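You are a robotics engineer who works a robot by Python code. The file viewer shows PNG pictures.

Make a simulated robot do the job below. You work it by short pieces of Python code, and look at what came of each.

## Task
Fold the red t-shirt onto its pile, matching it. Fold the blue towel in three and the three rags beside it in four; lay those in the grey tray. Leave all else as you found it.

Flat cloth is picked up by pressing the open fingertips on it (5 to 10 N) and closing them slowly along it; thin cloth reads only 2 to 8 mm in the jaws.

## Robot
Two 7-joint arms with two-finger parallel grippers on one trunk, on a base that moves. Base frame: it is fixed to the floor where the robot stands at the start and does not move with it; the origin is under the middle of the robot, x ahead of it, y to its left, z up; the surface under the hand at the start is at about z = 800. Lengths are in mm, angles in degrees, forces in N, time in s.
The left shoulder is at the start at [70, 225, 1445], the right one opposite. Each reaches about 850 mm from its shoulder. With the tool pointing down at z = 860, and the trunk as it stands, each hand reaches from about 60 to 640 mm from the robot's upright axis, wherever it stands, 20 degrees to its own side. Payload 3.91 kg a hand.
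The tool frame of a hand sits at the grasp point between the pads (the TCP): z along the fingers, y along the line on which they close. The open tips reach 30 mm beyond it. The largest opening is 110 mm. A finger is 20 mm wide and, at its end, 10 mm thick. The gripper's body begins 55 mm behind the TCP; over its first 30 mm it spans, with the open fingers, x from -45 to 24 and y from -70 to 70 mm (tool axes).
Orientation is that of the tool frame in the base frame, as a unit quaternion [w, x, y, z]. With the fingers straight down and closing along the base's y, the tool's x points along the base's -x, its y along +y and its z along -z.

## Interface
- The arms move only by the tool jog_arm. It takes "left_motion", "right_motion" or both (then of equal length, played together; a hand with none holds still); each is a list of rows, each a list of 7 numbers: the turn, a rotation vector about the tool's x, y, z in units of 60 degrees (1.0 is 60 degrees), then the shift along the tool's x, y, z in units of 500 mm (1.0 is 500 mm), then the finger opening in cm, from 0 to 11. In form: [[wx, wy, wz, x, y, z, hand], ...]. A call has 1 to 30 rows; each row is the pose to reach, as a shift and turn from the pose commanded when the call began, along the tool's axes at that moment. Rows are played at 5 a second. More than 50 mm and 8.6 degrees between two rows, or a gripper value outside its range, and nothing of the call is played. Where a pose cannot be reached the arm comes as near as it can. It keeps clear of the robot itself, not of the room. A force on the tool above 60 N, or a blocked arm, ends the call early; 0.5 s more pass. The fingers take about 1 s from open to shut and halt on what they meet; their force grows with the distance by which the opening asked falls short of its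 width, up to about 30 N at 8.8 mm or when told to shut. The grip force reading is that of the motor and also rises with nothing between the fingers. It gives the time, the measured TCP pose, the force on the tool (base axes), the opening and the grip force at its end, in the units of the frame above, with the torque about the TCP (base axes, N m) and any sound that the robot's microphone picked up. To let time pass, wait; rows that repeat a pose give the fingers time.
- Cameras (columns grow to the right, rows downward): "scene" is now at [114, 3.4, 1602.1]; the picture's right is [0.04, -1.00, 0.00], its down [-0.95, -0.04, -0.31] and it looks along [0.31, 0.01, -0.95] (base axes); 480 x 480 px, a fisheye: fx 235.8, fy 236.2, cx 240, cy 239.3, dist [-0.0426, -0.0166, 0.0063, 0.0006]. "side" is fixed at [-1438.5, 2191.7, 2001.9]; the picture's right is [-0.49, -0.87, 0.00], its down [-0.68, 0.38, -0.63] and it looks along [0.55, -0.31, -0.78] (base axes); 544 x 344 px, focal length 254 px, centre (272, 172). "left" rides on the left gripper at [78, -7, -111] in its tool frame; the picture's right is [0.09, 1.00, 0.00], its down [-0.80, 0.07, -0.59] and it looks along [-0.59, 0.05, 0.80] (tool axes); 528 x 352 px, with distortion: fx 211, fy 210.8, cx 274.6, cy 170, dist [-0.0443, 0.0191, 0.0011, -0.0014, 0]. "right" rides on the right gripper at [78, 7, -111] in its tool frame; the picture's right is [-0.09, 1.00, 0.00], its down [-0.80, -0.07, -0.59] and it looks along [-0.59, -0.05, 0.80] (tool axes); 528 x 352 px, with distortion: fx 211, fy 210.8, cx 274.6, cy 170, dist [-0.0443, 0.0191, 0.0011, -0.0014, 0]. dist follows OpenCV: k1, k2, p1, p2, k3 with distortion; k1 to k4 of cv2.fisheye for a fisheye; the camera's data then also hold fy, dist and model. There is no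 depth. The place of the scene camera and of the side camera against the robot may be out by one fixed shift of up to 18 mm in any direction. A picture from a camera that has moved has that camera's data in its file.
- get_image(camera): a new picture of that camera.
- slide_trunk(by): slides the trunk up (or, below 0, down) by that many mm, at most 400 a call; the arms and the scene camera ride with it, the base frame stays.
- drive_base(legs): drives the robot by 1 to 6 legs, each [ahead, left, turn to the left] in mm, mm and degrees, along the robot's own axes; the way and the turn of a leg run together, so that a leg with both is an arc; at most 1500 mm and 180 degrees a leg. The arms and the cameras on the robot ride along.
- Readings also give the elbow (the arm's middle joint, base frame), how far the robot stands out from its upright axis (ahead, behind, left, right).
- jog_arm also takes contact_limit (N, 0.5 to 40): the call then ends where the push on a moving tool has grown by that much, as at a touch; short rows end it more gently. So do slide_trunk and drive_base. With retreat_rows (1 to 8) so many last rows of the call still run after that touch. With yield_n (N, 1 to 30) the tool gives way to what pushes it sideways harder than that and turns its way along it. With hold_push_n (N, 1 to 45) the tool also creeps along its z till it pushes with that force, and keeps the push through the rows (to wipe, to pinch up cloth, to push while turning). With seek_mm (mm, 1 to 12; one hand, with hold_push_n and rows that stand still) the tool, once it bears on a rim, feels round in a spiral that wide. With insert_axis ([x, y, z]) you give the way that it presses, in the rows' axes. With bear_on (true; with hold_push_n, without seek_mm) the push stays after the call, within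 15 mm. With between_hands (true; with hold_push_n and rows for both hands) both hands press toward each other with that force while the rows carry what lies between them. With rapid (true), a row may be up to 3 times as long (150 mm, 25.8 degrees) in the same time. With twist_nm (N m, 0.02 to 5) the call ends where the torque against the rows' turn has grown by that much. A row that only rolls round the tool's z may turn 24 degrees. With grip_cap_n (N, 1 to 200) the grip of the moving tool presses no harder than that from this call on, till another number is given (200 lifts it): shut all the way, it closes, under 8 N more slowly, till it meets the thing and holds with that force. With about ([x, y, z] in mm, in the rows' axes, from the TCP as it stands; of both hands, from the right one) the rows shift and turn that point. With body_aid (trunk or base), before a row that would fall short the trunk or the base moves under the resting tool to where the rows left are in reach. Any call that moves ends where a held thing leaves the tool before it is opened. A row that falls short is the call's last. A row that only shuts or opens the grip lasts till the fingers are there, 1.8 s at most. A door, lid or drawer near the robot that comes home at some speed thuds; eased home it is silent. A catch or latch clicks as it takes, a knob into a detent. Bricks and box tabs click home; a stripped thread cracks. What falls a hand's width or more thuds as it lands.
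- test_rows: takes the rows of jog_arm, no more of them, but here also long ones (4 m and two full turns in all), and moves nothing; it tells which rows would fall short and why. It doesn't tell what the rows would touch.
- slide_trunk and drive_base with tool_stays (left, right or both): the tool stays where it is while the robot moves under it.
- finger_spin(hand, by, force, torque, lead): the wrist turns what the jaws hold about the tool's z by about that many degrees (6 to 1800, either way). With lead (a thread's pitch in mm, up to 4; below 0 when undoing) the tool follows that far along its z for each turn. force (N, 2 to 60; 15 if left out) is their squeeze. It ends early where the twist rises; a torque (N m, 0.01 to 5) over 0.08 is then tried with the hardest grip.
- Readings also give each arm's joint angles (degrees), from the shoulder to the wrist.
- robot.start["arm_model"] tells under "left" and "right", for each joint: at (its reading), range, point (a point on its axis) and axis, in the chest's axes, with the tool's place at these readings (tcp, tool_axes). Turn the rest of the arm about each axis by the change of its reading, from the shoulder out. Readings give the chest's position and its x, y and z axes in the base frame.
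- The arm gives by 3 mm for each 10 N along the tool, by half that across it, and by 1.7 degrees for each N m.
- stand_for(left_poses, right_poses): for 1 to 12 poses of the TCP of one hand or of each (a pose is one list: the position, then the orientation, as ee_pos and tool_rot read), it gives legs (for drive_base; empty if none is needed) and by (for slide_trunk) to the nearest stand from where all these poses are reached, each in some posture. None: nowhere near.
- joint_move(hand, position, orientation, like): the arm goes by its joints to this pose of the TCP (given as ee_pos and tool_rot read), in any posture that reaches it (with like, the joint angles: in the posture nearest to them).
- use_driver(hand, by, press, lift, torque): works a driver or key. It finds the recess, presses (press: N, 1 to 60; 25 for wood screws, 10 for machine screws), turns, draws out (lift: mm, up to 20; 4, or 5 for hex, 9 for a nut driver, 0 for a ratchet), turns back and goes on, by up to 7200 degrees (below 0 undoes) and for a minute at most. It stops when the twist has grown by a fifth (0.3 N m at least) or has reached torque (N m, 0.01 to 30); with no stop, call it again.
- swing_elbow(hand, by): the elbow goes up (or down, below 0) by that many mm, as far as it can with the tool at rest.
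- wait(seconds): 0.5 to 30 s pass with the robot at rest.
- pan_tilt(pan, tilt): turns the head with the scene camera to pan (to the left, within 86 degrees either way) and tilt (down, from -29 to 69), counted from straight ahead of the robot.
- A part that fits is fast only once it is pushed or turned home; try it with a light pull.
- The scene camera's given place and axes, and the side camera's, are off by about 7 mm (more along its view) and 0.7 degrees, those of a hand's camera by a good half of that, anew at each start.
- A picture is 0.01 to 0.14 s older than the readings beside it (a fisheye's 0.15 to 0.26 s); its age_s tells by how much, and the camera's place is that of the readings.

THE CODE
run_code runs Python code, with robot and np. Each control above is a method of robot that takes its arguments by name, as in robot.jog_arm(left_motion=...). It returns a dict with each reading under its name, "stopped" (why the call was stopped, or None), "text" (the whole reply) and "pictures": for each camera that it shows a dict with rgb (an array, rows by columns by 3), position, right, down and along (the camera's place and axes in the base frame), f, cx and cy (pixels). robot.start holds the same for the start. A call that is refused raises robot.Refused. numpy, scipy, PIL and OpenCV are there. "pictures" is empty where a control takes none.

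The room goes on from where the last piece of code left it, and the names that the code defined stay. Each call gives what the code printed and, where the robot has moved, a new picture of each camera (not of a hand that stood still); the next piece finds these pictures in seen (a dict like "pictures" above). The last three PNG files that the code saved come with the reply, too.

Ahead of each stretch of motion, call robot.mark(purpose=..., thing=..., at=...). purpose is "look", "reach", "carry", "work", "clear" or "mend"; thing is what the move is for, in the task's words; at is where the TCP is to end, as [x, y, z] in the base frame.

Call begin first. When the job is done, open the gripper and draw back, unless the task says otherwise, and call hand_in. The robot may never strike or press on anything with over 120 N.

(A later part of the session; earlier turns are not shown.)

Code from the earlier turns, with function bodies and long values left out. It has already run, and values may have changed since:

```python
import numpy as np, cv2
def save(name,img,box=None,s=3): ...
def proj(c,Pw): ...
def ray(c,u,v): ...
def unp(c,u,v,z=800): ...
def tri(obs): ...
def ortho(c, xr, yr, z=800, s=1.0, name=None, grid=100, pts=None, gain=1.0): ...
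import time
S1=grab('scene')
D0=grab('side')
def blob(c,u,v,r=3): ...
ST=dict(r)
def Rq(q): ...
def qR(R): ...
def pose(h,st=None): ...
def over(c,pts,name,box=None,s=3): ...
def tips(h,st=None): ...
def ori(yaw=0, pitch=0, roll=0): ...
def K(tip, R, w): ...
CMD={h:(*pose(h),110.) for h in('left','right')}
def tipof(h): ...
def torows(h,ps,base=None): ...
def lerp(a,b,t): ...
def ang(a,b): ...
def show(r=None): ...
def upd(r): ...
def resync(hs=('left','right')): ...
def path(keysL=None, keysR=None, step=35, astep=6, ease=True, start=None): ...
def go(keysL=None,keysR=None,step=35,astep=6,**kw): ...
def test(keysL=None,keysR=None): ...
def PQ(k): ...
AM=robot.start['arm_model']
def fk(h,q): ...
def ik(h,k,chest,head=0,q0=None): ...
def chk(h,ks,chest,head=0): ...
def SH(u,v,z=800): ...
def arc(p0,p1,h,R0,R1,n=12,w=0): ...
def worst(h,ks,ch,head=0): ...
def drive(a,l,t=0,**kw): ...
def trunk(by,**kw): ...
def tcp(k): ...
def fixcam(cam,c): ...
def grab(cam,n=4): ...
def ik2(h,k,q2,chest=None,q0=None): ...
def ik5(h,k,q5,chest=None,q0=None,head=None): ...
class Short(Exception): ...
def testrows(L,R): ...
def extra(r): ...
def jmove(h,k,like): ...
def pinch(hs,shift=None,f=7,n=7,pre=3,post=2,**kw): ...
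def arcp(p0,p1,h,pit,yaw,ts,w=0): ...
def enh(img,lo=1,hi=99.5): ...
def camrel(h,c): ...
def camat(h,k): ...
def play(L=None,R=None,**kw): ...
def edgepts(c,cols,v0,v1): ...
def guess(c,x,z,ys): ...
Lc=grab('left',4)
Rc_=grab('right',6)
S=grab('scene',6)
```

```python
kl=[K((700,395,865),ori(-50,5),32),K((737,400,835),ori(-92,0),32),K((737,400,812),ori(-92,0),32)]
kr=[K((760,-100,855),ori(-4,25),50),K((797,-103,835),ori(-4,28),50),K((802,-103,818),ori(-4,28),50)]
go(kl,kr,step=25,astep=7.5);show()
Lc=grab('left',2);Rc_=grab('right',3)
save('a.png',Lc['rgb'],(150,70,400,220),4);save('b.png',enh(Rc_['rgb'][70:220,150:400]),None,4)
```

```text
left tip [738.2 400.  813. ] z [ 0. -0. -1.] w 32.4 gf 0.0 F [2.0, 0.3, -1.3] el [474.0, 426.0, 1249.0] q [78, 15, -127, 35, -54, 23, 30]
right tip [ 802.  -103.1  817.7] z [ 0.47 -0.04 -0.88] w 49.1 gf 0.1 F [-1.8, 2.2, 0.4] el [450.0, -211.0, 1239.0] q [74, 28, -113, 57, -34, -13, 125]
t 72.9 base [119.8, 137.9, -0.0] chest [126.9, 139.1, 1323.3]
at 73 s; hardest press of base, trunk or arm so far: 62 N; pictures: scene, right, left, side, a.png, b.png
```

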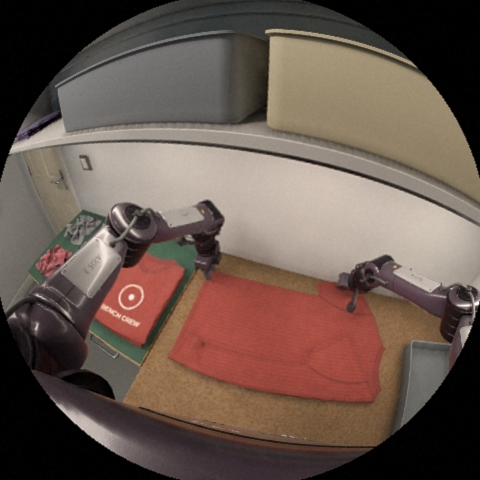

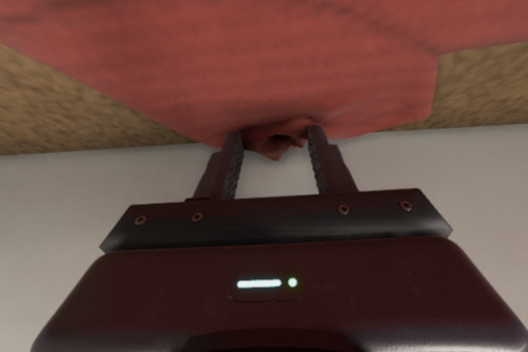

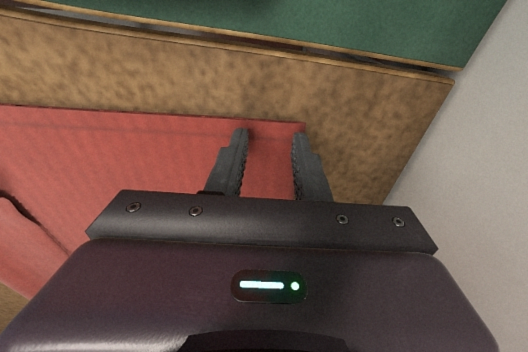

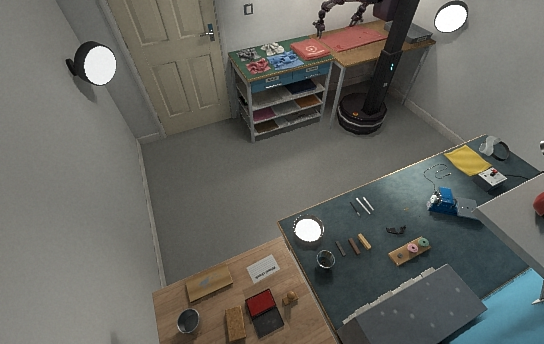

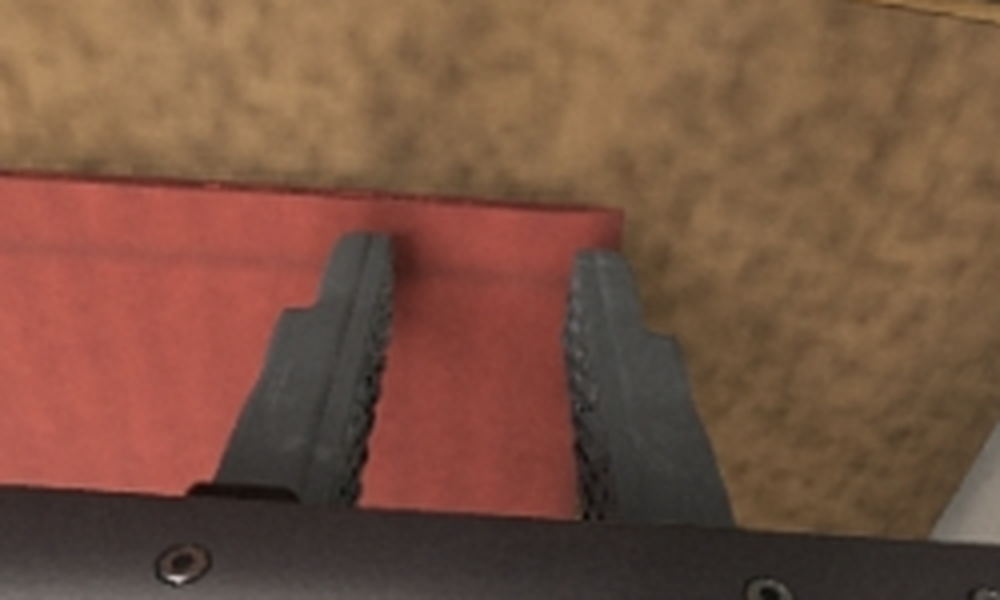

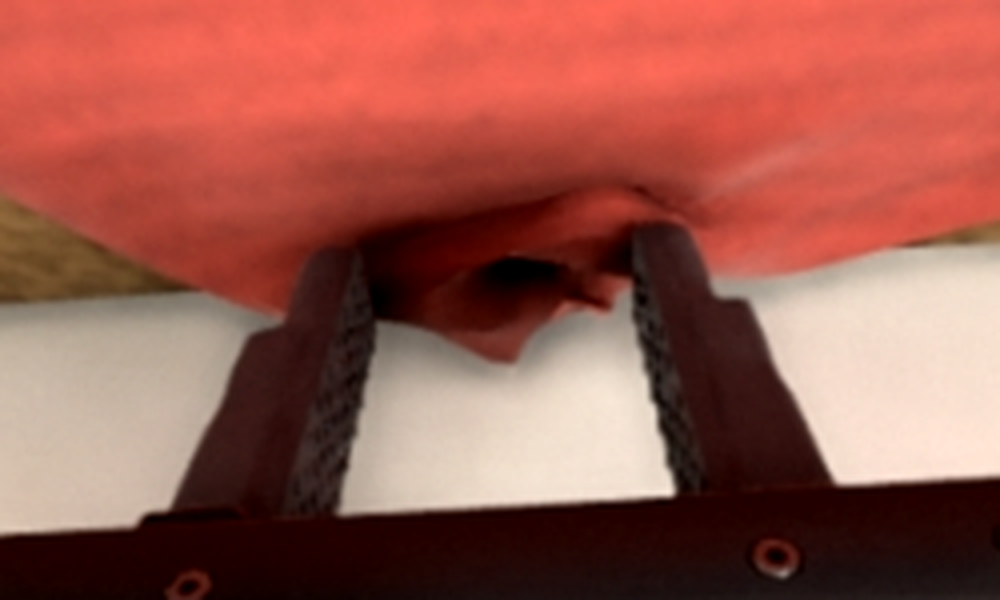

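```python
robot.mark(purpose="work",thing="red t-shirt: pinch the far side",at=[722,402,832])
go([K((737,402,805),ori(-92,0),32)],[K((801,-103,810),ori(-4,28),50)],step=6)
pinch(['left','right'],{'left':(-14,0.5,0)},n=7);show()
Lc=grab('left',2);Rc_=grab('right',3)
save('a.png',Lc['rgb'],(150,70,400,220),3);save('b.png',enh(Rc_['rgb'][70:220,150:400]),None,3)
```

```text
left tip [724.2 401.8 802.6] z [ 0.01  0.   -1.  ] w 3.0 gf 5.0 F [5.5, -0.6, 6.4] el [470.0, 442.0, 1248.0] q [77, 18, -125, 41, -53, 19, 31]
right tip [ 804.2 -102.   807.7] z [ 0.47 -0.03 -0.88] w 5.1 gf 29.5 F [-2.9, 2.6, 8.1] el [451.0, -203.0, 1230.0] q [72, 26, -112, 53, -33, -12, 124]
t 76.9 base [119.8, 137.9, -0.0] chest [125.0, 138.9, 1323.3]
at 78 s; hardest press of base, trunk or arm so far: 62 N; pictures: scene, right, left, side, a.png, b.png
```

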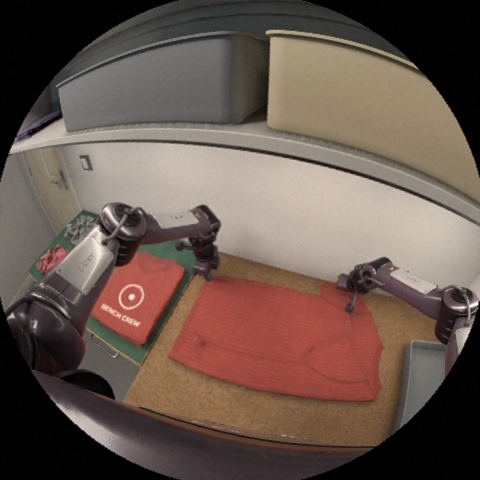

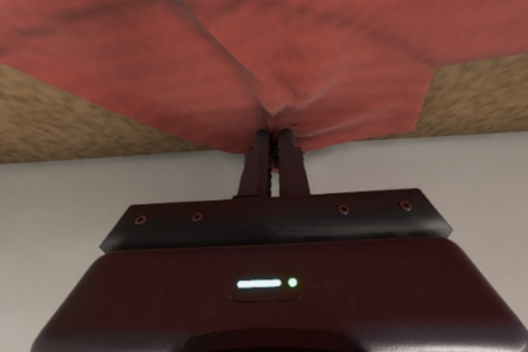

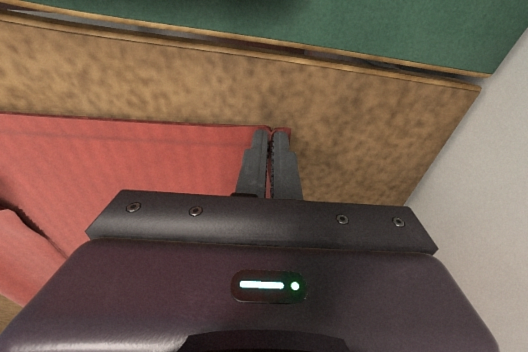

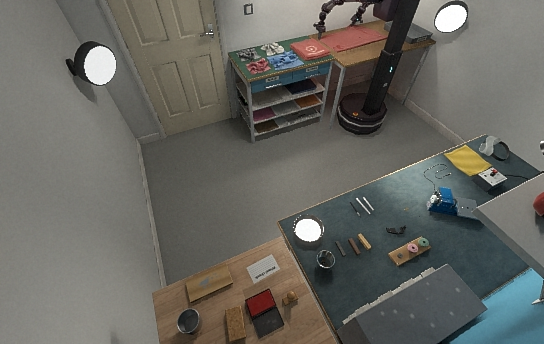

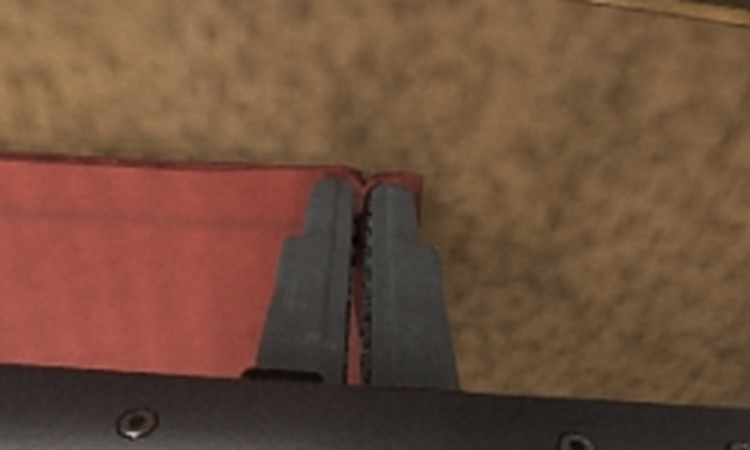

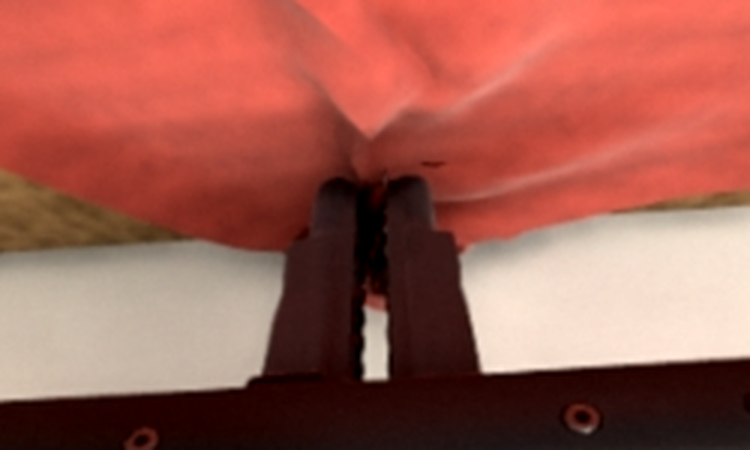

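```python
kl=[K((722,402,815),ori(-92,0,3),0),K((705,403,838),ori(-92,0,14),0),K((675,404,850),ori(-92,0,26),0),K((648,405,846),ori(-92,0,35),0)]
kr=[K((775,-101,848),ori(-4,32),0),K((728,-99,875),ori(-4,38),0),K((675,-97,882),ori(-4,43),0),K((625,-95,868),ori(-4,45),0)]
robot.mark(purpose="work",thing="red t-shirt: fold the far side in",at=tcp(kr[-1]))
go(kl,kr,step=24);show()
S=grab('scene');ortho(S,(300,880),(-350,550),z=805,s=1.3,name='a.png',grid=50)
```

```text
left tip [646.4 404.8 842.6] z [ 0.57 -0.02 -0.82] w 2.7 gf 5.0 F [-0.3, -0.8, -1.8] el [359.0, 608.0, 1277.0] q [79, 58, -124, 103, -16, -34, 26]
right tip [624.5 -95.9 866.2] z [ 0.7  -0.05 -0.71] w 5.1 gf 30.4 F [-1.7, 1.7, -0.2] el [352.0, -331.0, 1261.0] q [73, 58, -124, 112, 2, -52, 109]
t 80.9 base [119.8, 137.9, -0.0] chest [124.7, 139.2, 1322.8]
at 81 s; hardest press of base, trunk or arm so far: 62 N; pictures: scene, right, left, side, a.png
```

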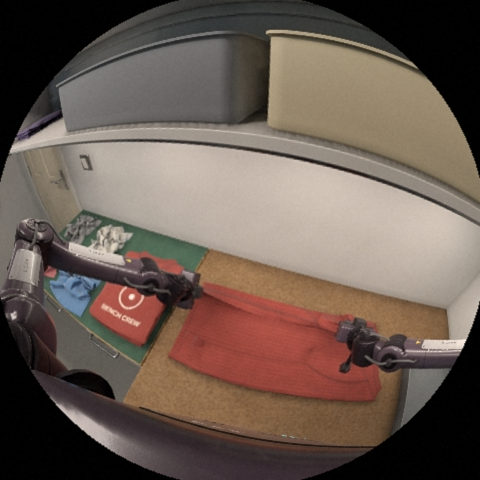

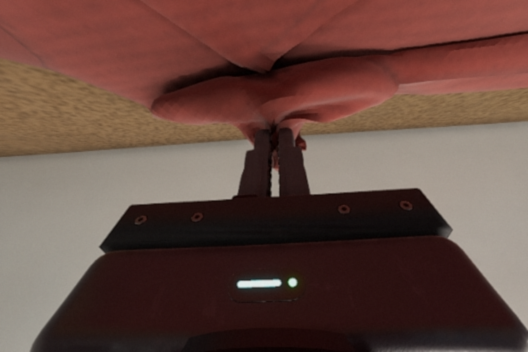

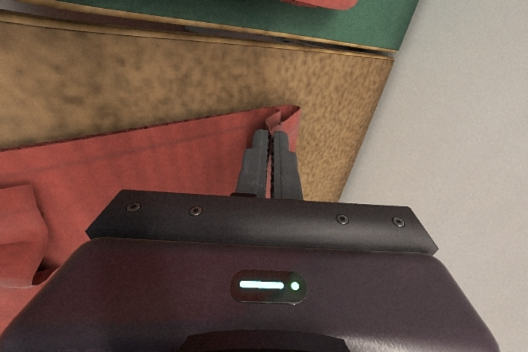

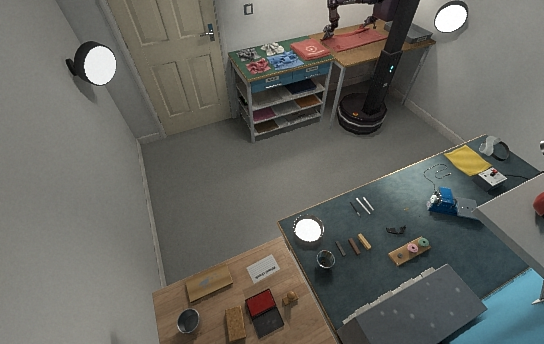

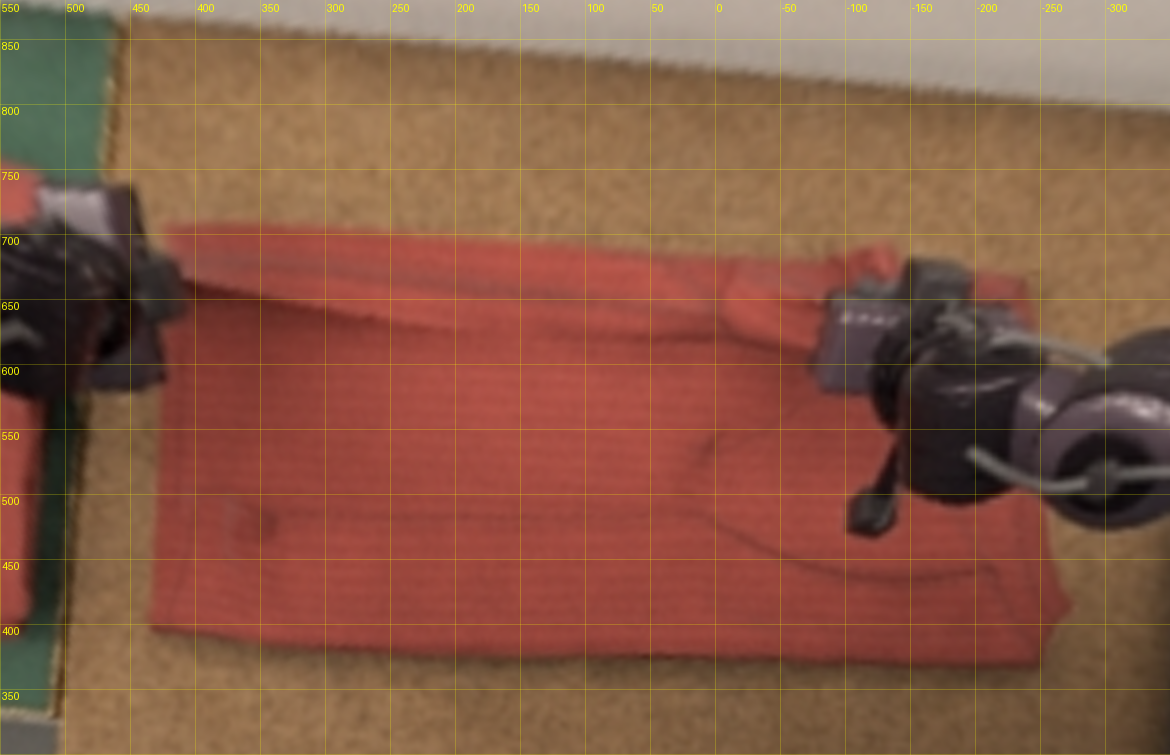

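```python
kl=[K((615,406,840),ori(-92,0,36),0),K((590,407,830),ori(-92,0,36),0)]
kr=[K((595,-94,857),ori(-4,45),0),K((570,-93,840),ori(-4,45),0)]
go(kl,kr,step=18);show()
S=grab('scene');ortho(S,(300,880),(-350,550),z=807,s=1.3,name='a.png',grid=50)
```

```text
left tip [589.4 407.3 830.9] z [ 0.58 -0.02 -0.81] w 2.7 gf 5.3 F [0.3, -1.2, -2.1] el [323.0, 628.0, 1265.0] q [71, 64, -123, 110, -5, -40, 16]
right tip [569.3 -92.7 839.9] z [ 0.7  -0.05 -0.71] w 5.1 gf 29.8 F [-1.3, 0.4, 0.4] el [327.0, -337.0, 1230.0] q [60, 60, -123, 114, 23, -55, 91]
t 83.0 base [119.8, 137.9, -0.0] chest [123.7, 139.1, 1322.7]
at 83 s; hardest press of base, trunk or arm so far: 62 N; pictures: scene, right, left, side, a.png
```

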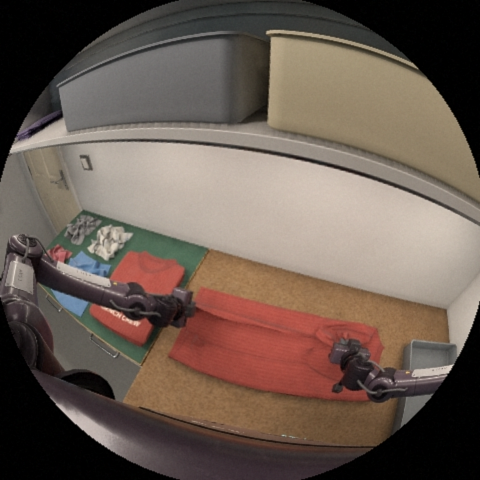

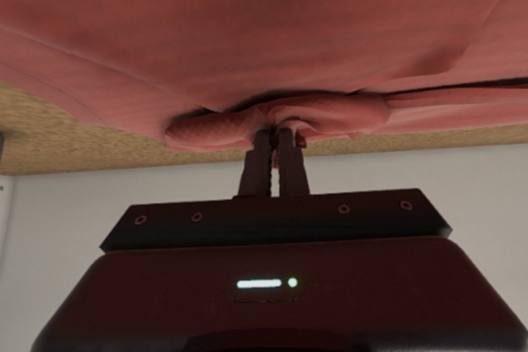

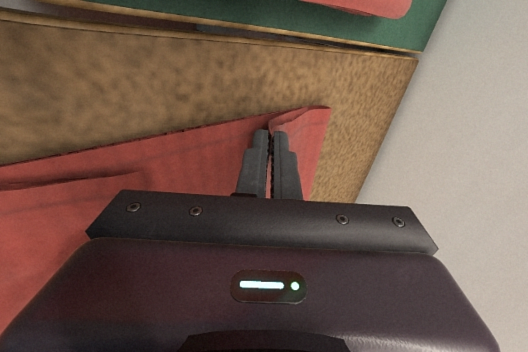

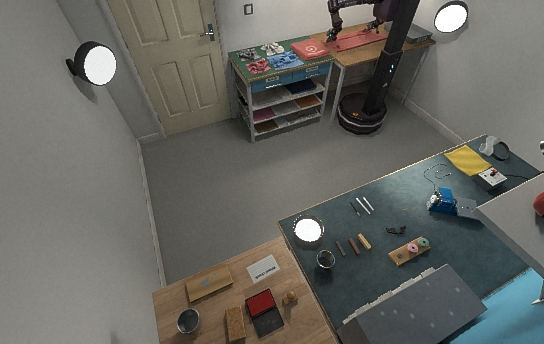

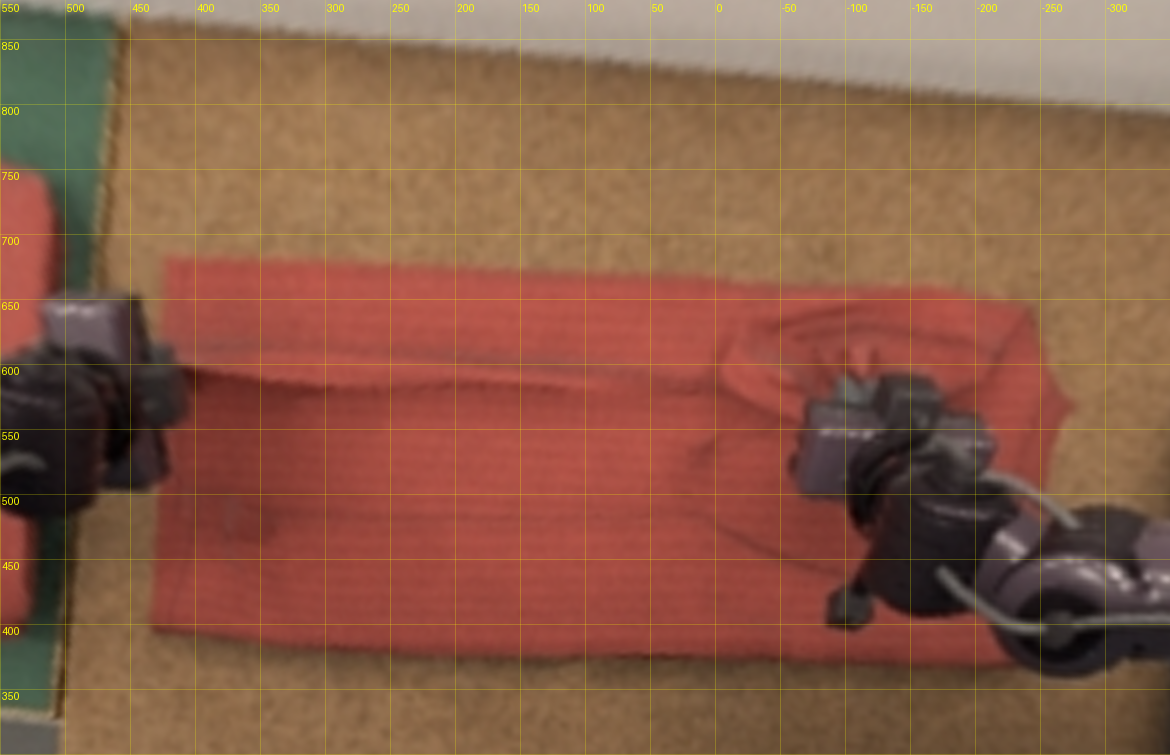

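```python
go([K((577,407,826),ori(-92,0,36),0)],[K((562,-93,835),ori(-4,45),0)],step=10)
robot.mark(purpose="clear",thing="red t-shirt",at=[590,400,915])
a=(CMD['left'][0]+np.array([0,0,8]),CMD['left'][1],24);b=(CMD['right'][0],CMD['right'][1],40)
kl=[K((560,405,862),ori(-92,0,25),26),K((600,400,890),ori(-92,0,0),20)]
kr=[K((548,-95,872),ori(-4,30),40),K((620,-100,900),ori(-4,0),30)]
L,R=path(kl,kr,step=28,start={'left':a,'right':b})
play([a]*4+L,[b]*4+R);show()
S=grab('scene');ortho(S,(300,880),(-350,550),z=807,s=1.3,name='a.png',grid=50)
```

```text
left tip [601.  400.  889.5] z [-0.  0. -1.] w 20.8 gf 0.1 F [0.7, 0.0, -1.1] el [402.0, 576.0, 1299.0] q [85, 48, -110, 92, -67, -4, 42]
right tip [ 619.7 -100.6  899.8] z [-0.   -0.01 -1.  ] w 28.9 gf 0.0 F [-0.7, 0.9, -1.3] el [409.0, -284.0, 1267.0] q [76, 45, -94, 87, -76, -9, 135]
t 88.4 base [119.8, 137.9, -0.0] chest [125.9, 139.2, 1323.0]
at 88 s; hardest press of base, trunk or arm so far: 62 N; pictures: scene, right, left, side, a.png
```

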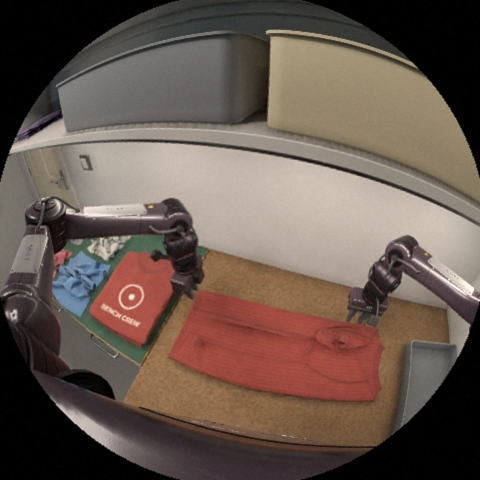

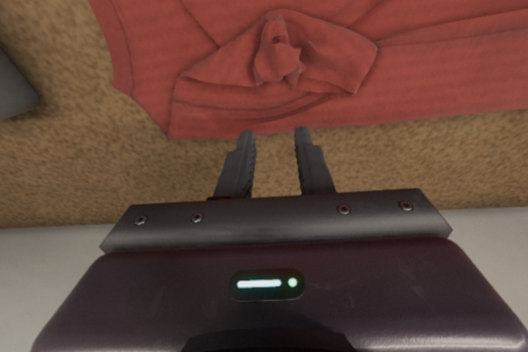

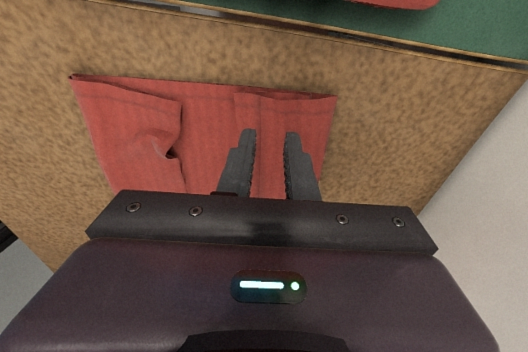

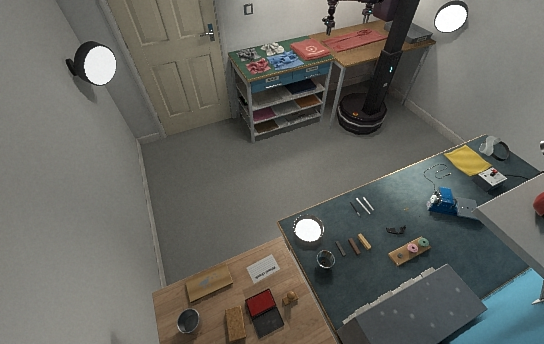

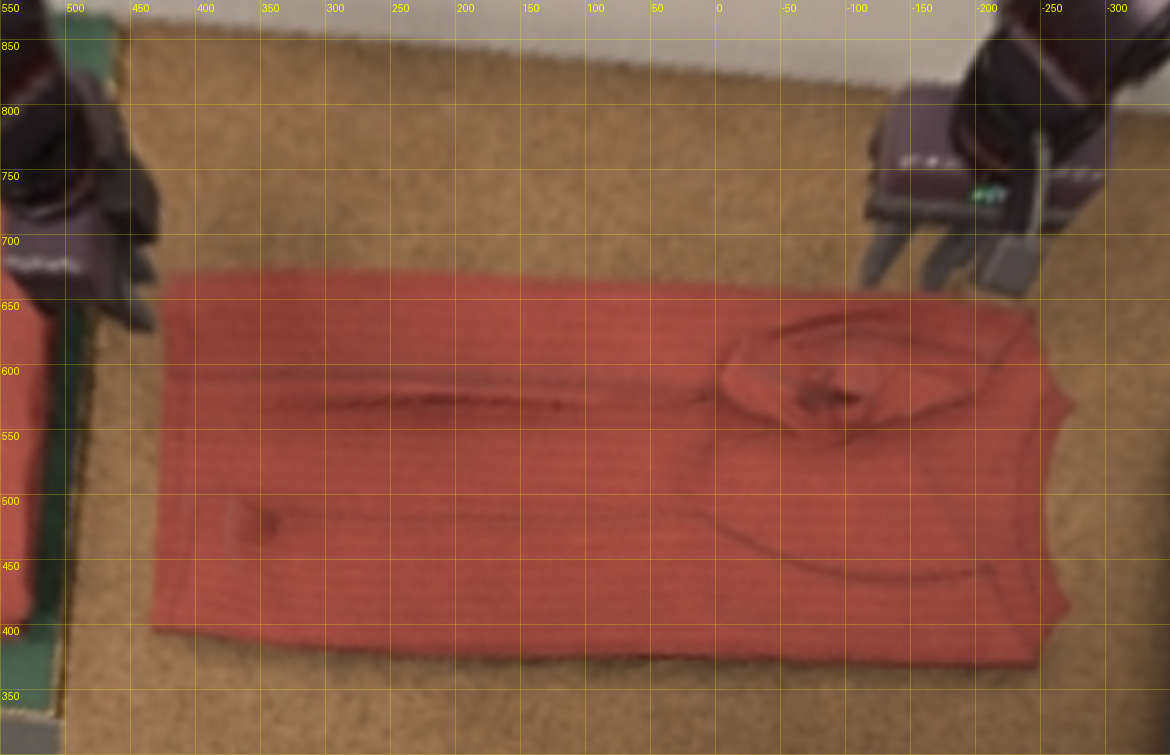

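```python
Rc_=grab('right',3)
print([unp(Rc_,u,v,z).round() for u,v,z in[(278,88,815),(280,50,830),(290,12,812),(355,93,812),(185,77,810)]])
robot.mark(purpose="work",thing="red t-shirt: smooth the far sleeve",at=[440,-88,845])
go(None,[K((630,-92,850),ori(-2,-12),18),K((630,-92,815),ori(-2,-12),18),K((590,-91,815),ori(-2,-12),18),K((445,-86,815),ori(-2,-12),18),K((425,-86,850),ori(-2,-5),18),K((440,-120,910),ori(-2,5),25)],step=22);show()
S=grab('scene');ortho(S,(300,880),(-350,550),z=807,s=1.3,name='a.png',grid=50)
```

```text
[array([604., -95., 815.]), array([567., -88., 830.]), array([541., -75., 812.]), array([622., -14., 812.]), array([ 578., -190.,  810.])]
left tip [600.8 399.7 889.5] z [-0.  0. -1.] w 20.8 gf 0.1 F [0.8, 0.1, -1.0] el [403.0, 575.0, 1299.0] q [85, 48, -110, 92, -67, -4, 42]
right tip [ 439.8 -120.5  910.2] z [ 0.08 -0.01 -1.  ] w 25.9 gf 0.0 F [0.0, 1.4, -0.8] el [297.0, -366.0, 1297.1] q [79, 72, -107, 131, -68, -24, 147]
t 93.1 base [119.8, 137.9, -0.0] chest [124.7, 138.9, 1323.5]
at 93 s; hardest press of base, trunk or arm so far: 62 N; pictures: scene, right, side, a.png
```

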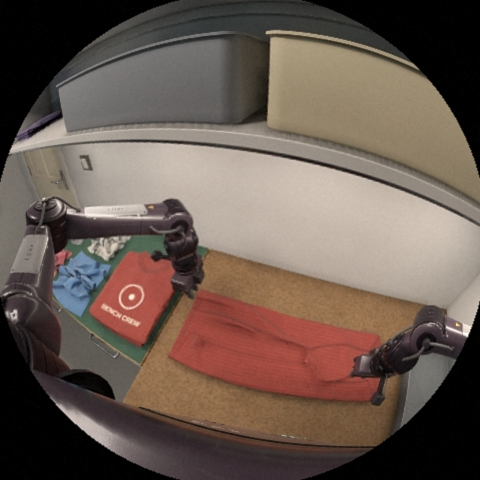

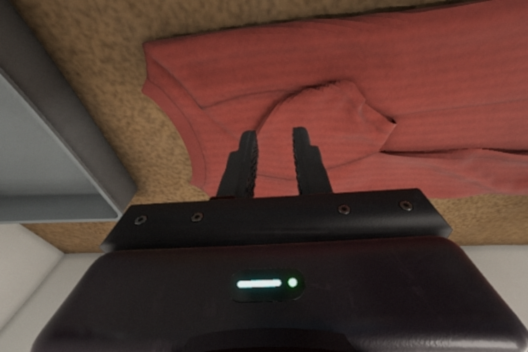

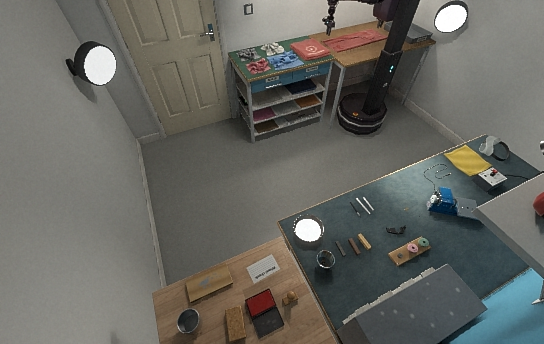

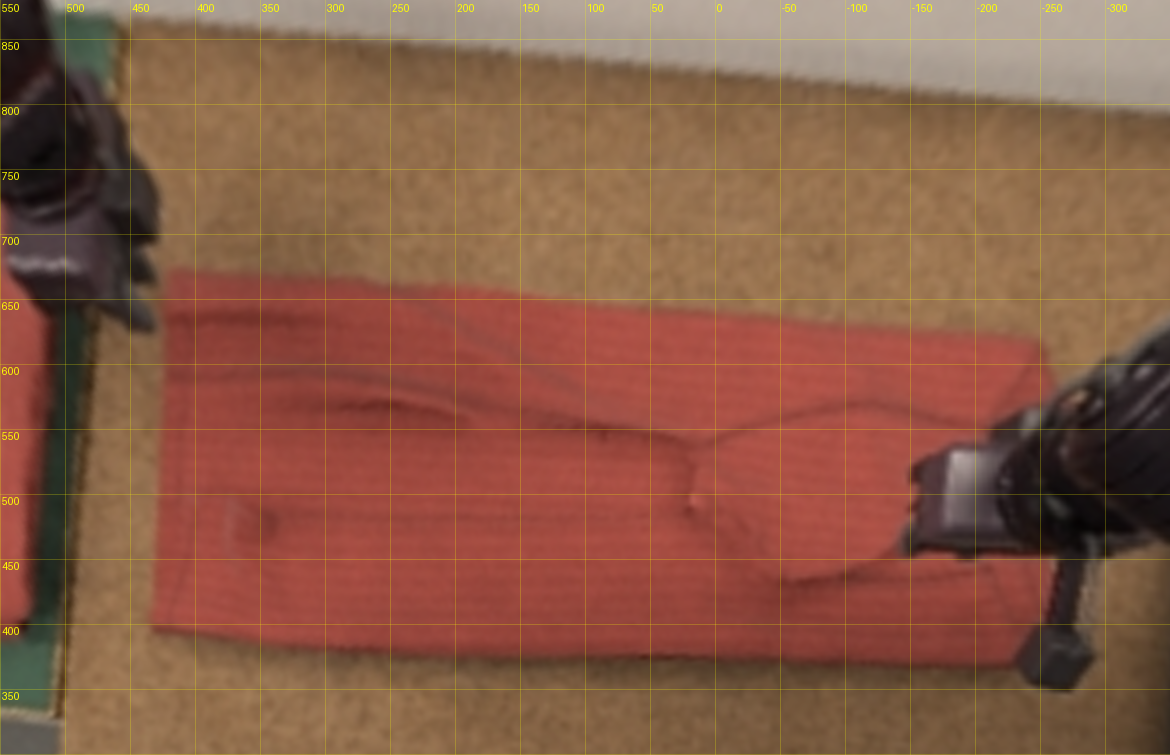

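```python
def best(h,k,ch,head=0):
    s=1 if h=='left' else -1
    seeds=[[0,0,0,100,0,-90,0],[70,50,-115,100,-40,-20,120],[60,30,-90,60,-70,-10,100]]
    o=[]
    for q0 in seeds:
        q,e,el=ik(h,k,np.array(ch,float),head,q0);o.append((round(e),q.round().astype(int).tolist(),el.round().astype(int).tolist()))
    return o
for nm,ch,kl_,kr_ in[('start',(103,-20,1240),K((608,-226,803),ori(-3),30),K((383,-226,803),ori(-3),30)),
   ('mid',(103,-20,1240),K((618,-20,880),ori(-3,0,-30),30),K((393,-20,880),ori(-3,0,-30),30)),
   ('end',(123,208,1240),K((640,400,835),ori(-3,0,-35),30),K((415,410,835),ori(-3,0,-35),30))]:
    print(nm)
    for h,k in(('left',kl_),('right',kr_)):
        for o in best(h,k,ch): print('  ',h,o)
```

```text
start
   left (46, [57, -21, -57, 35, -70, -51, 119], [405, 81, 1099])
   left (46, [57, -21, -57, 35, -70, -51, 119], [405, 81, 1099])
   left (46, [57, -21, -57, 35, -70, -51, 119], [405, 81, 1099])
   right (0, [-32, 3, -5, 133, 1, -101, 8], [27, -262, 976])
   right (0, [80, 58, -114, 130, -67, -25, 161], [338, -491, 1201])
   right (0, [58, 61, -89, 129, -77, -29, 157], [308, -498, 1153])
mid
   left (0, [21, -21, -6, 87, 40, -110, -28], [288, 95, 987])
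   left (0, [81, 30, -96, 84, -56, 12, 142], [436, 336, 1196])
   left (0, [64, 27, -70, 79, -72, -2, 131], [420, 326, 1127])
   right (102, [9, 13, -62, 114, 0, -113, 61], [226, -293, 949])
   right (93, [102, -21, -125, 81, -82, 33, 170], [440, -123, 1287])
   right (93, [102, -21, -125, 81, -82, 33, 170], [440, -123, 1287])
end
   left (7, [27, -20, 37, 84, 0, -113, -27], [334, 342, 993])
   left (0, [79, 50, -104, 79, -51, 29, 120], [391, 651, 1199])
   left (0, [59, 48, -70, 73, -70, 16, 107], [377, 644, 1138])
   right (85, [21, -21, -74, 70, 8, -113, 65], [295, 108, 988])
   right (150, [74, -21, -103, 65, -82, -5, 170], [451, 108, 1163])
   right (150, [74, -21, -103, 65, -82, -5, 170], [451, 108, 1163])
at 93 s; hardest press of base, trunk or arm so far: 62 N; pictures: none, as the robot has not moved
```

```python
def _rot(a,t):
    x,y,z=a;c=np.cos(t);s=np.sin(t);C=1-c
    return np.array([[c+x*x*C,x*y*C-z*s,x*z*C+y*s],[y*x*C+z*s,c+y*y*C,y*z*C-x*s],[z*x*C-y*s,z*y*C+x*s,c+z*z*C]])
MD={h:dict(ax=[np.array(a)/np.linalg.norm(a) for a in AM[h]['axis']],pt=np.array(AM[h]['point'],float),at=np.array(AM[h]['at']),lo=np.array(AM[h]['range'])[:,0],hi=np.array(AM[h]['range'])[:,1],tcp=np.array(AM[h]['tcp']),R=np.array(AM[h]['tool_axes']).T) for h in('left','right')}
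def fkj(h,q):
    m=MD[h];R=np.eye(3);t=np.zeros(3);A=np.zeros((7,3));Pp=np.zeros((7,3))
    for i in range(7):
        A[i]=R@m['ax'][i];Pp[i]=R@m['pt'][i]+t
        Ri=_rot(m['ax'][i],np.radians(q[i]-m['at'][i]));t=t+R@(m['pt'][i]-Ri@m['pt'][i]);R=R@Ri
    p=R@m['tcp']+t;J=np.vstack([np.cross(A,p-Pp).T,A.T*230])
    return p,R@m['R'],Pp,J
def ikf(h,p,R,q0,mg=5,it=40):
    m=MD[h];lo=m['lo']+mg;hi=m['hi']-mg;lo=lo.copy();lo[3]=25;lo[1]=-12;q=np.clip(np.array(q0,float),lo,hi)
    for _ in range(it):
        a,B,Pp,J=fkj(h,q);E=R@B.T;w=0.5*np.array([E[2,1]-E[1,2],E[0,2]-E[2,0],E[1,0]-E[0,1]]);s=np.linalg.norm(w);th=np.arctan2(s,(np.trace(E)-1)/2)
        e=np.r_[p-a,w/(s+1e-9)*th*230];n=np.linalg.norm(e)
        if n<0.5:break
        W=np.ones(7)
        for _2 in range(3):
            Jw=J*W;dq=np.degrees(W*(Jw.T@np.linalg.solve(Jw@Jw.T+150*np.eye(6),e*min(1,120/n))))
            b=((q<=lo)&(dq<0))|((q>=hi)&(dq>0))
            if not b.any():break
            W[b]=0
        q=np.clip(q+dq,lo,hi)
    return q,n,Pp
SEEDS=[[0,0,0,100,0,-90,0],[70,50,-115,100,-40,-20,120],[60,30,-80,60,-70,-10,100]]
def reach(h,k,st,seeds=SEEDS):
    Rc=_rot((0,0,1),np.radians(st[3]));c=np.array(st[:3],float);p=Rc.T@(k[0]-c);R=Rc.T@k[1];b=None
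    for q0 in seeds:
        q,n,Pp=ikf(h,p,R,q0)
        if b is None or n<b[1]-0.5:b=(q,n,Pp@Rc.T+c)
        if n<1:break
    return b
t0=time.time();res=[]
for far in('left','right'):
  near='right' if far=='left' else 'left'
  for hd in((0,-10,-20) if far=='left' else (0,10,20)):
    for zc in(1200,1280):
      for pf,pn in((30,0),(30,15),(20,0)):
        row=[]
        for yb in(-220,-140,-60):
            row.append(round(max(reach(far,K((608,-226,803),ori(-3,pf),0),(-70,yb,zc,hd))[1],reach(near,K((383,-226,803),ori(-3,pn),0),(-70,yb,zc,hd))[1])))
        for yb in(250,330,410):
            row.append(round(max(reach(far,K((640,400,835),ori(-3,pf,-30),0),(-50 if yb<400 else -80,yb,zc,hd))[1],reach(near,K((415,410,835),ori(-3,pn,-30),0),(-50 if yb<400 else -80,yb,zc,hd))[1])))
        print(far,hd,zc,pf,pn,row)
print(time.time()-t0)
```

```text
left 0 1200 30 0 [0, 0, 98, 130, 88, 50]
left 0 1200 30 15 [0, 0, 98, 84, 43, 59]
left 0 1200 20 0 [0, 26, 132, 130, 88, 50]
left 0 1280 30 0 [0, 9, 61, 130, 82, 4]
left 0 1280 30 15 [0, 9, 61, 109, 23, 0]
left 0 1280 20 0 [0, 32, 107, 130, 82, 8]
left -10 1200 30 0 [0, 0, 0, 167, 122, 64]
left -10 1200 30 15 [0, 0, 0, 128, 65, 21]
left -10 1200 20 0 [0, 0, 14, 167, 122, 64]
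left -10 1280 30 0 [0, 0, 9, 165, 122, 58]
left -10 1280 30 15 [0, 0, 9, 161, 109, 18]
left -10 1280 20 0 [0, 0, 27, 165, 122, 58]
left -20 1200 30 0 [14, 0, 0, 205, 159, 123]
left -20 1200 30 15 [0, 0, 0, 195, 147, 78]
left -20 1200 20 0 [14, 0, 0, 205, 159, 123]
left -20 1280 30 0 [18, 0, 0, 220, 156, 136]
left -20 1280 30 15 [0, 0, 0, 188, 110, 77]
left -20 1280 20 0 [18, 0, 0, 220, 156, 136]
right 0 1200 30 0 [0, 1, 28, 201, 102, 52]
right 0 1200 30 15 [0, 0, 12, 201, 102, 52]
right 0 1200 20 0 [0, 1, 28, 210, 253, 57]
right 0 1280 30 0 [0, 0, 42, 248, 188, 83]
right 0 1280 30 15 [0, 0, 5, 248, 188, 83]
right 0 1280 20 0 [0, 0, 42, 218, 143, 84]
right 10 1200 30 0 [0, 22, 71, 143, 20, 0]
right 10 1200 30 15 [0, 2, 55, 143, 20, 0]
right 10 1200 20 0 [0, 22, 71, 96, 36, 16]
right 10 1280 30 0 [0, 73, 101, 92, 35, 27]
right 10 1280 30 15 [0, 0, 41, 92, 35, 27]
right 10 1280 20 0 [0, 73, 101, 105, 46, 39]
right 20 1200 30 0 [19, 64, 118, 19, 0, 0]
right 20 1200 30 15 [0, 40, 139, 19, 0, 0]
right 20 1200 20 0 [19, 64, 118, 31, 0, 0]
right 20 1280 30 0 [24, 153, 376, 42, 3, 0]
right 20 1280 30 15 [0, 37, 97, 42, 3, 0]
right 20 1280 20 0 [24, 153, 376, 52, 34, 1]
4.309354782104492
at 93 s; hardest press of base, trunk or arm so far: 62 N; pictures: none, as the robot has not moved
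```

```python
D1=grab('side',6)
def post(x,y): return [(x,y,z) for z in range(0,801,100)]
over(D1,post(175,522)+post(335,500)+post(410,1330)+[(100+0*i,-627,z) for i,z in enumerate(range(0,801,100))],'a.png',(230,20,450,160),6)
print(unp(D0,320+75/7,880/7,0).round(),unp(D0,320+168/7,466/7,800).round(),unp(D0,320+810/7,292/7,800).round())
over(S,[(x,-678+0.087*(772-x),800) for x in range(100,800,100)]+[(828+0.087*-678,-678,z) for z in range(800,1400,100)],'b.png',(340,200,480,460),4)
```

```text
[244. 455.  -0.] [164. 545. 800.] [  92. -602.  800.]
at 93 s; hardest press of base, trunk or arm so far: 62 N; pictures: a.png, b.png
```

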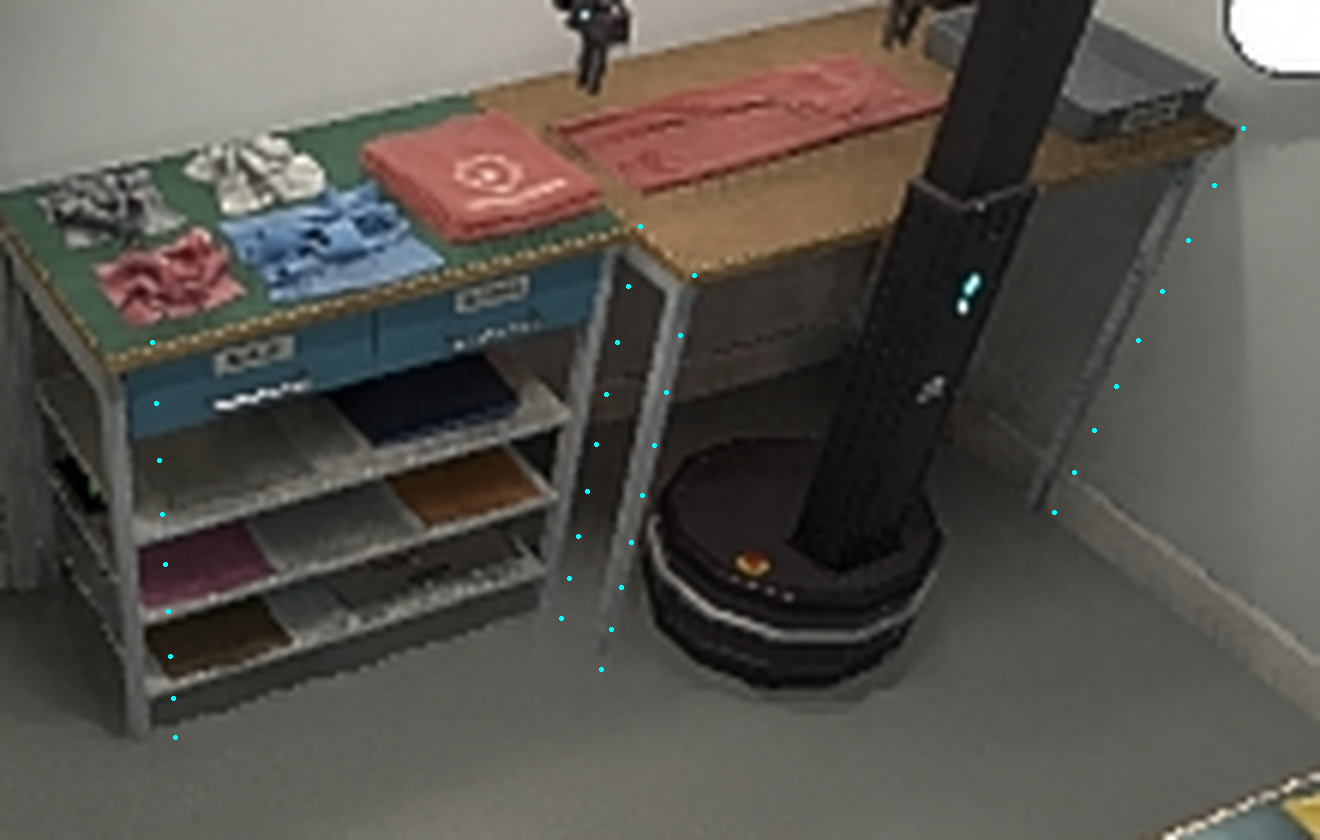

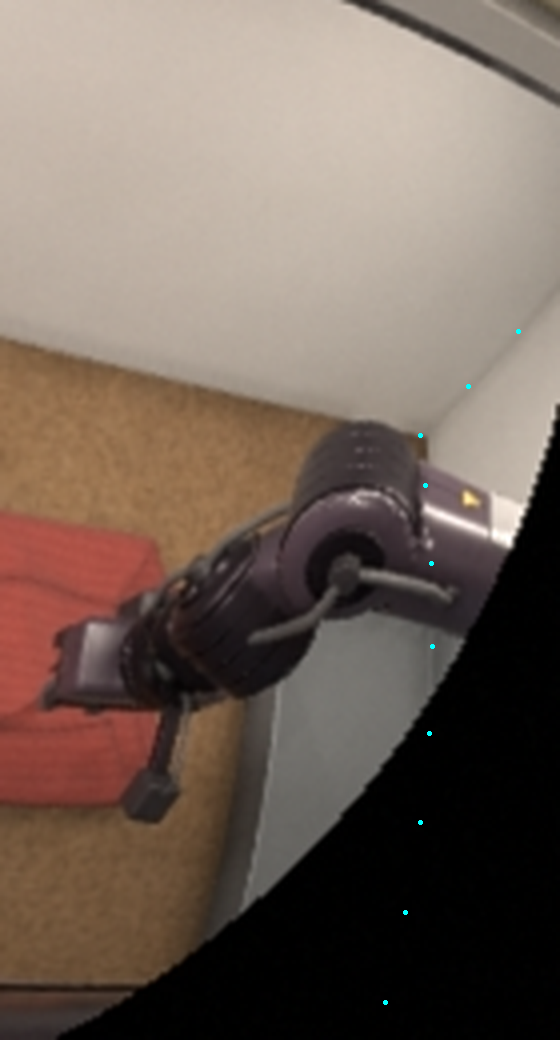

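```python
def base():
    c=ST['chest position'];ax=ST['chest axes'][0];return c[0],c[1],np.degrees(np.arctan2(ax[1],ax[0]))
def driveto(x,y,hd=None,**kw):
    bx,by,bh=base();hd=bh if hd is None else hd;dt=hd-bh
    # a leg's way is taken along the turning robot's axes: aim the chord
    a=np.radians(bh+dt/2);d=np.array([x-bx,y-by]);k=1 if abs(dt)<1e-6 else np.radians(dt)/2/np.sin(np.radians(dt)/2)
    return drive(float(k*(d[0]*np.cos(a)+d[1]*np.sin(a))),float(k*(-d[0]*np.sin(a)+d[1]*np.cos(a))),float(dt),**kw)
robot.mark(purpose="reach",thing="red t-shirt: both shoulders",at=[600,-226,890])
driveto(-84,0,-3);show()
kl=[K((608,-226+145,925),ori(-3,30),30)];kr=[K((383,-226+145,925),ori(-3,15),30)]
go(kl,kr);show()
```

```text
left tip [407.7 238.6 889.9] z [-0.01 -0.   -1.  ] w 20.8 gf 0.0 F [0.4, 1.0, -0.9] el [220.0, 424.0, 1299.0] q [85, 48, -110, 92, -67, -4, 42]
right tip [ 219.3 -272.8  910.4] z [ 0.08 -0.01 -1.  ] w 25.9 gf 0.1 F [-0.1, 0.6, -1.2] el [64.0, -510.0, 1297.0] q [79, 72, -107, 131, -68, -24, 147]
t 95.5 base [-83.3, 3.2, -2.9] chest [-81.8, 2.6, 1323.5]
left tip [608.9 -80.2 925. ] z [ 0.5  -0.02 -0.87] w 29.7 gf 0.0 F [1.2, -0.3, -1.2] el [276.0, 149.0, 1243.0] q [74, -8, -89, 35, -53, -30, 122]
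right tip [383.4 -81.4 925. ] z [ 0.26 -0.01 -0.97] w 28.9 gf 0.0 F [-0.9, 2.0, -0.4] el [242.0, -350.0, 1278.0] q [81, 25, -100, 102, -74, -25, 165]
t 100.3 base [-83.2, 3.3, -2.9] chest [-79.2, 2.5, 1323.5]
at 100 s; hardest press of base, trunk or arm so far: 62 N; pictures: scene, right, left, side
```

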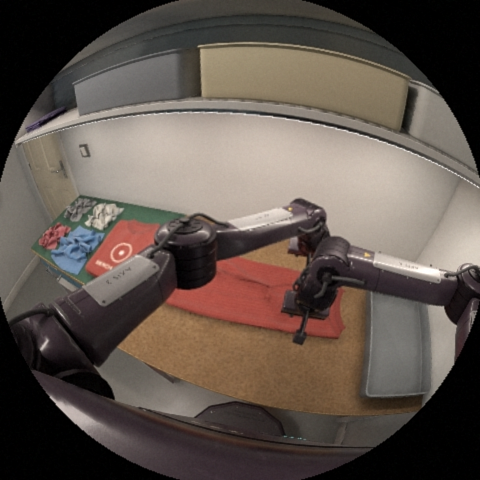

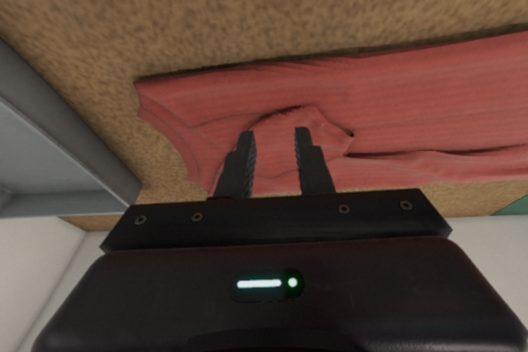

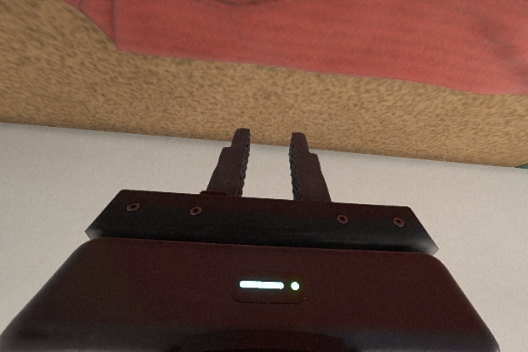

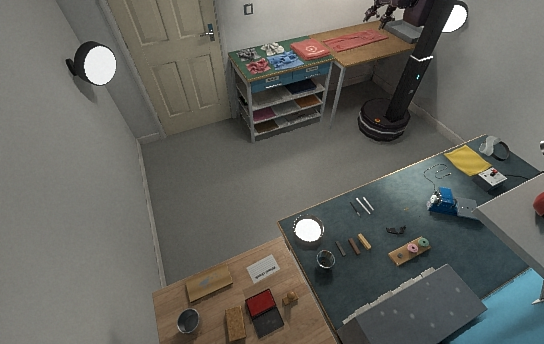

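```python
driveto(-82,-143);trunk(-48);show()
Lc=grab('left',3);Rc_=grab('right',3)
ortho(Lc,(480,700),(-340,-100),z=805,s=3,name='a.png',grid=20,pts=tips('left'))
ortho(Rc_,(300,520),(-340,-100),z=805,s=3,name='b.png',grid=20,pts=tips('right'))
```

```text
left tip [ 604.8 -225.9  877.7] z [ 0.5  -0.03 -0.87] w 29.7 gf 0.2 F [0.9, -0.9, -1.4] el [274.0, 5.0, 1195.1] q [74, -8, -89, 35, -53, -30, 122]
right tip [ 380.4 -225.9  877.6] z [ 0.26 -0.02 -0.97] w 28.9 gf 0.0 F [-0.1, 1.5, 0.0] el [238.0, -493.0, 1229.0] q [81, 25, -100, 102, -74, -25, 164]
t 103.4 base [-86.8, -140.2, -3.2] chest [-82.5, -139.8, 1275.0]
at 103 s; hardest press of base, trunk or arm so far: 62 N; pictures: scene, right, left, side, a.png, b.png
```

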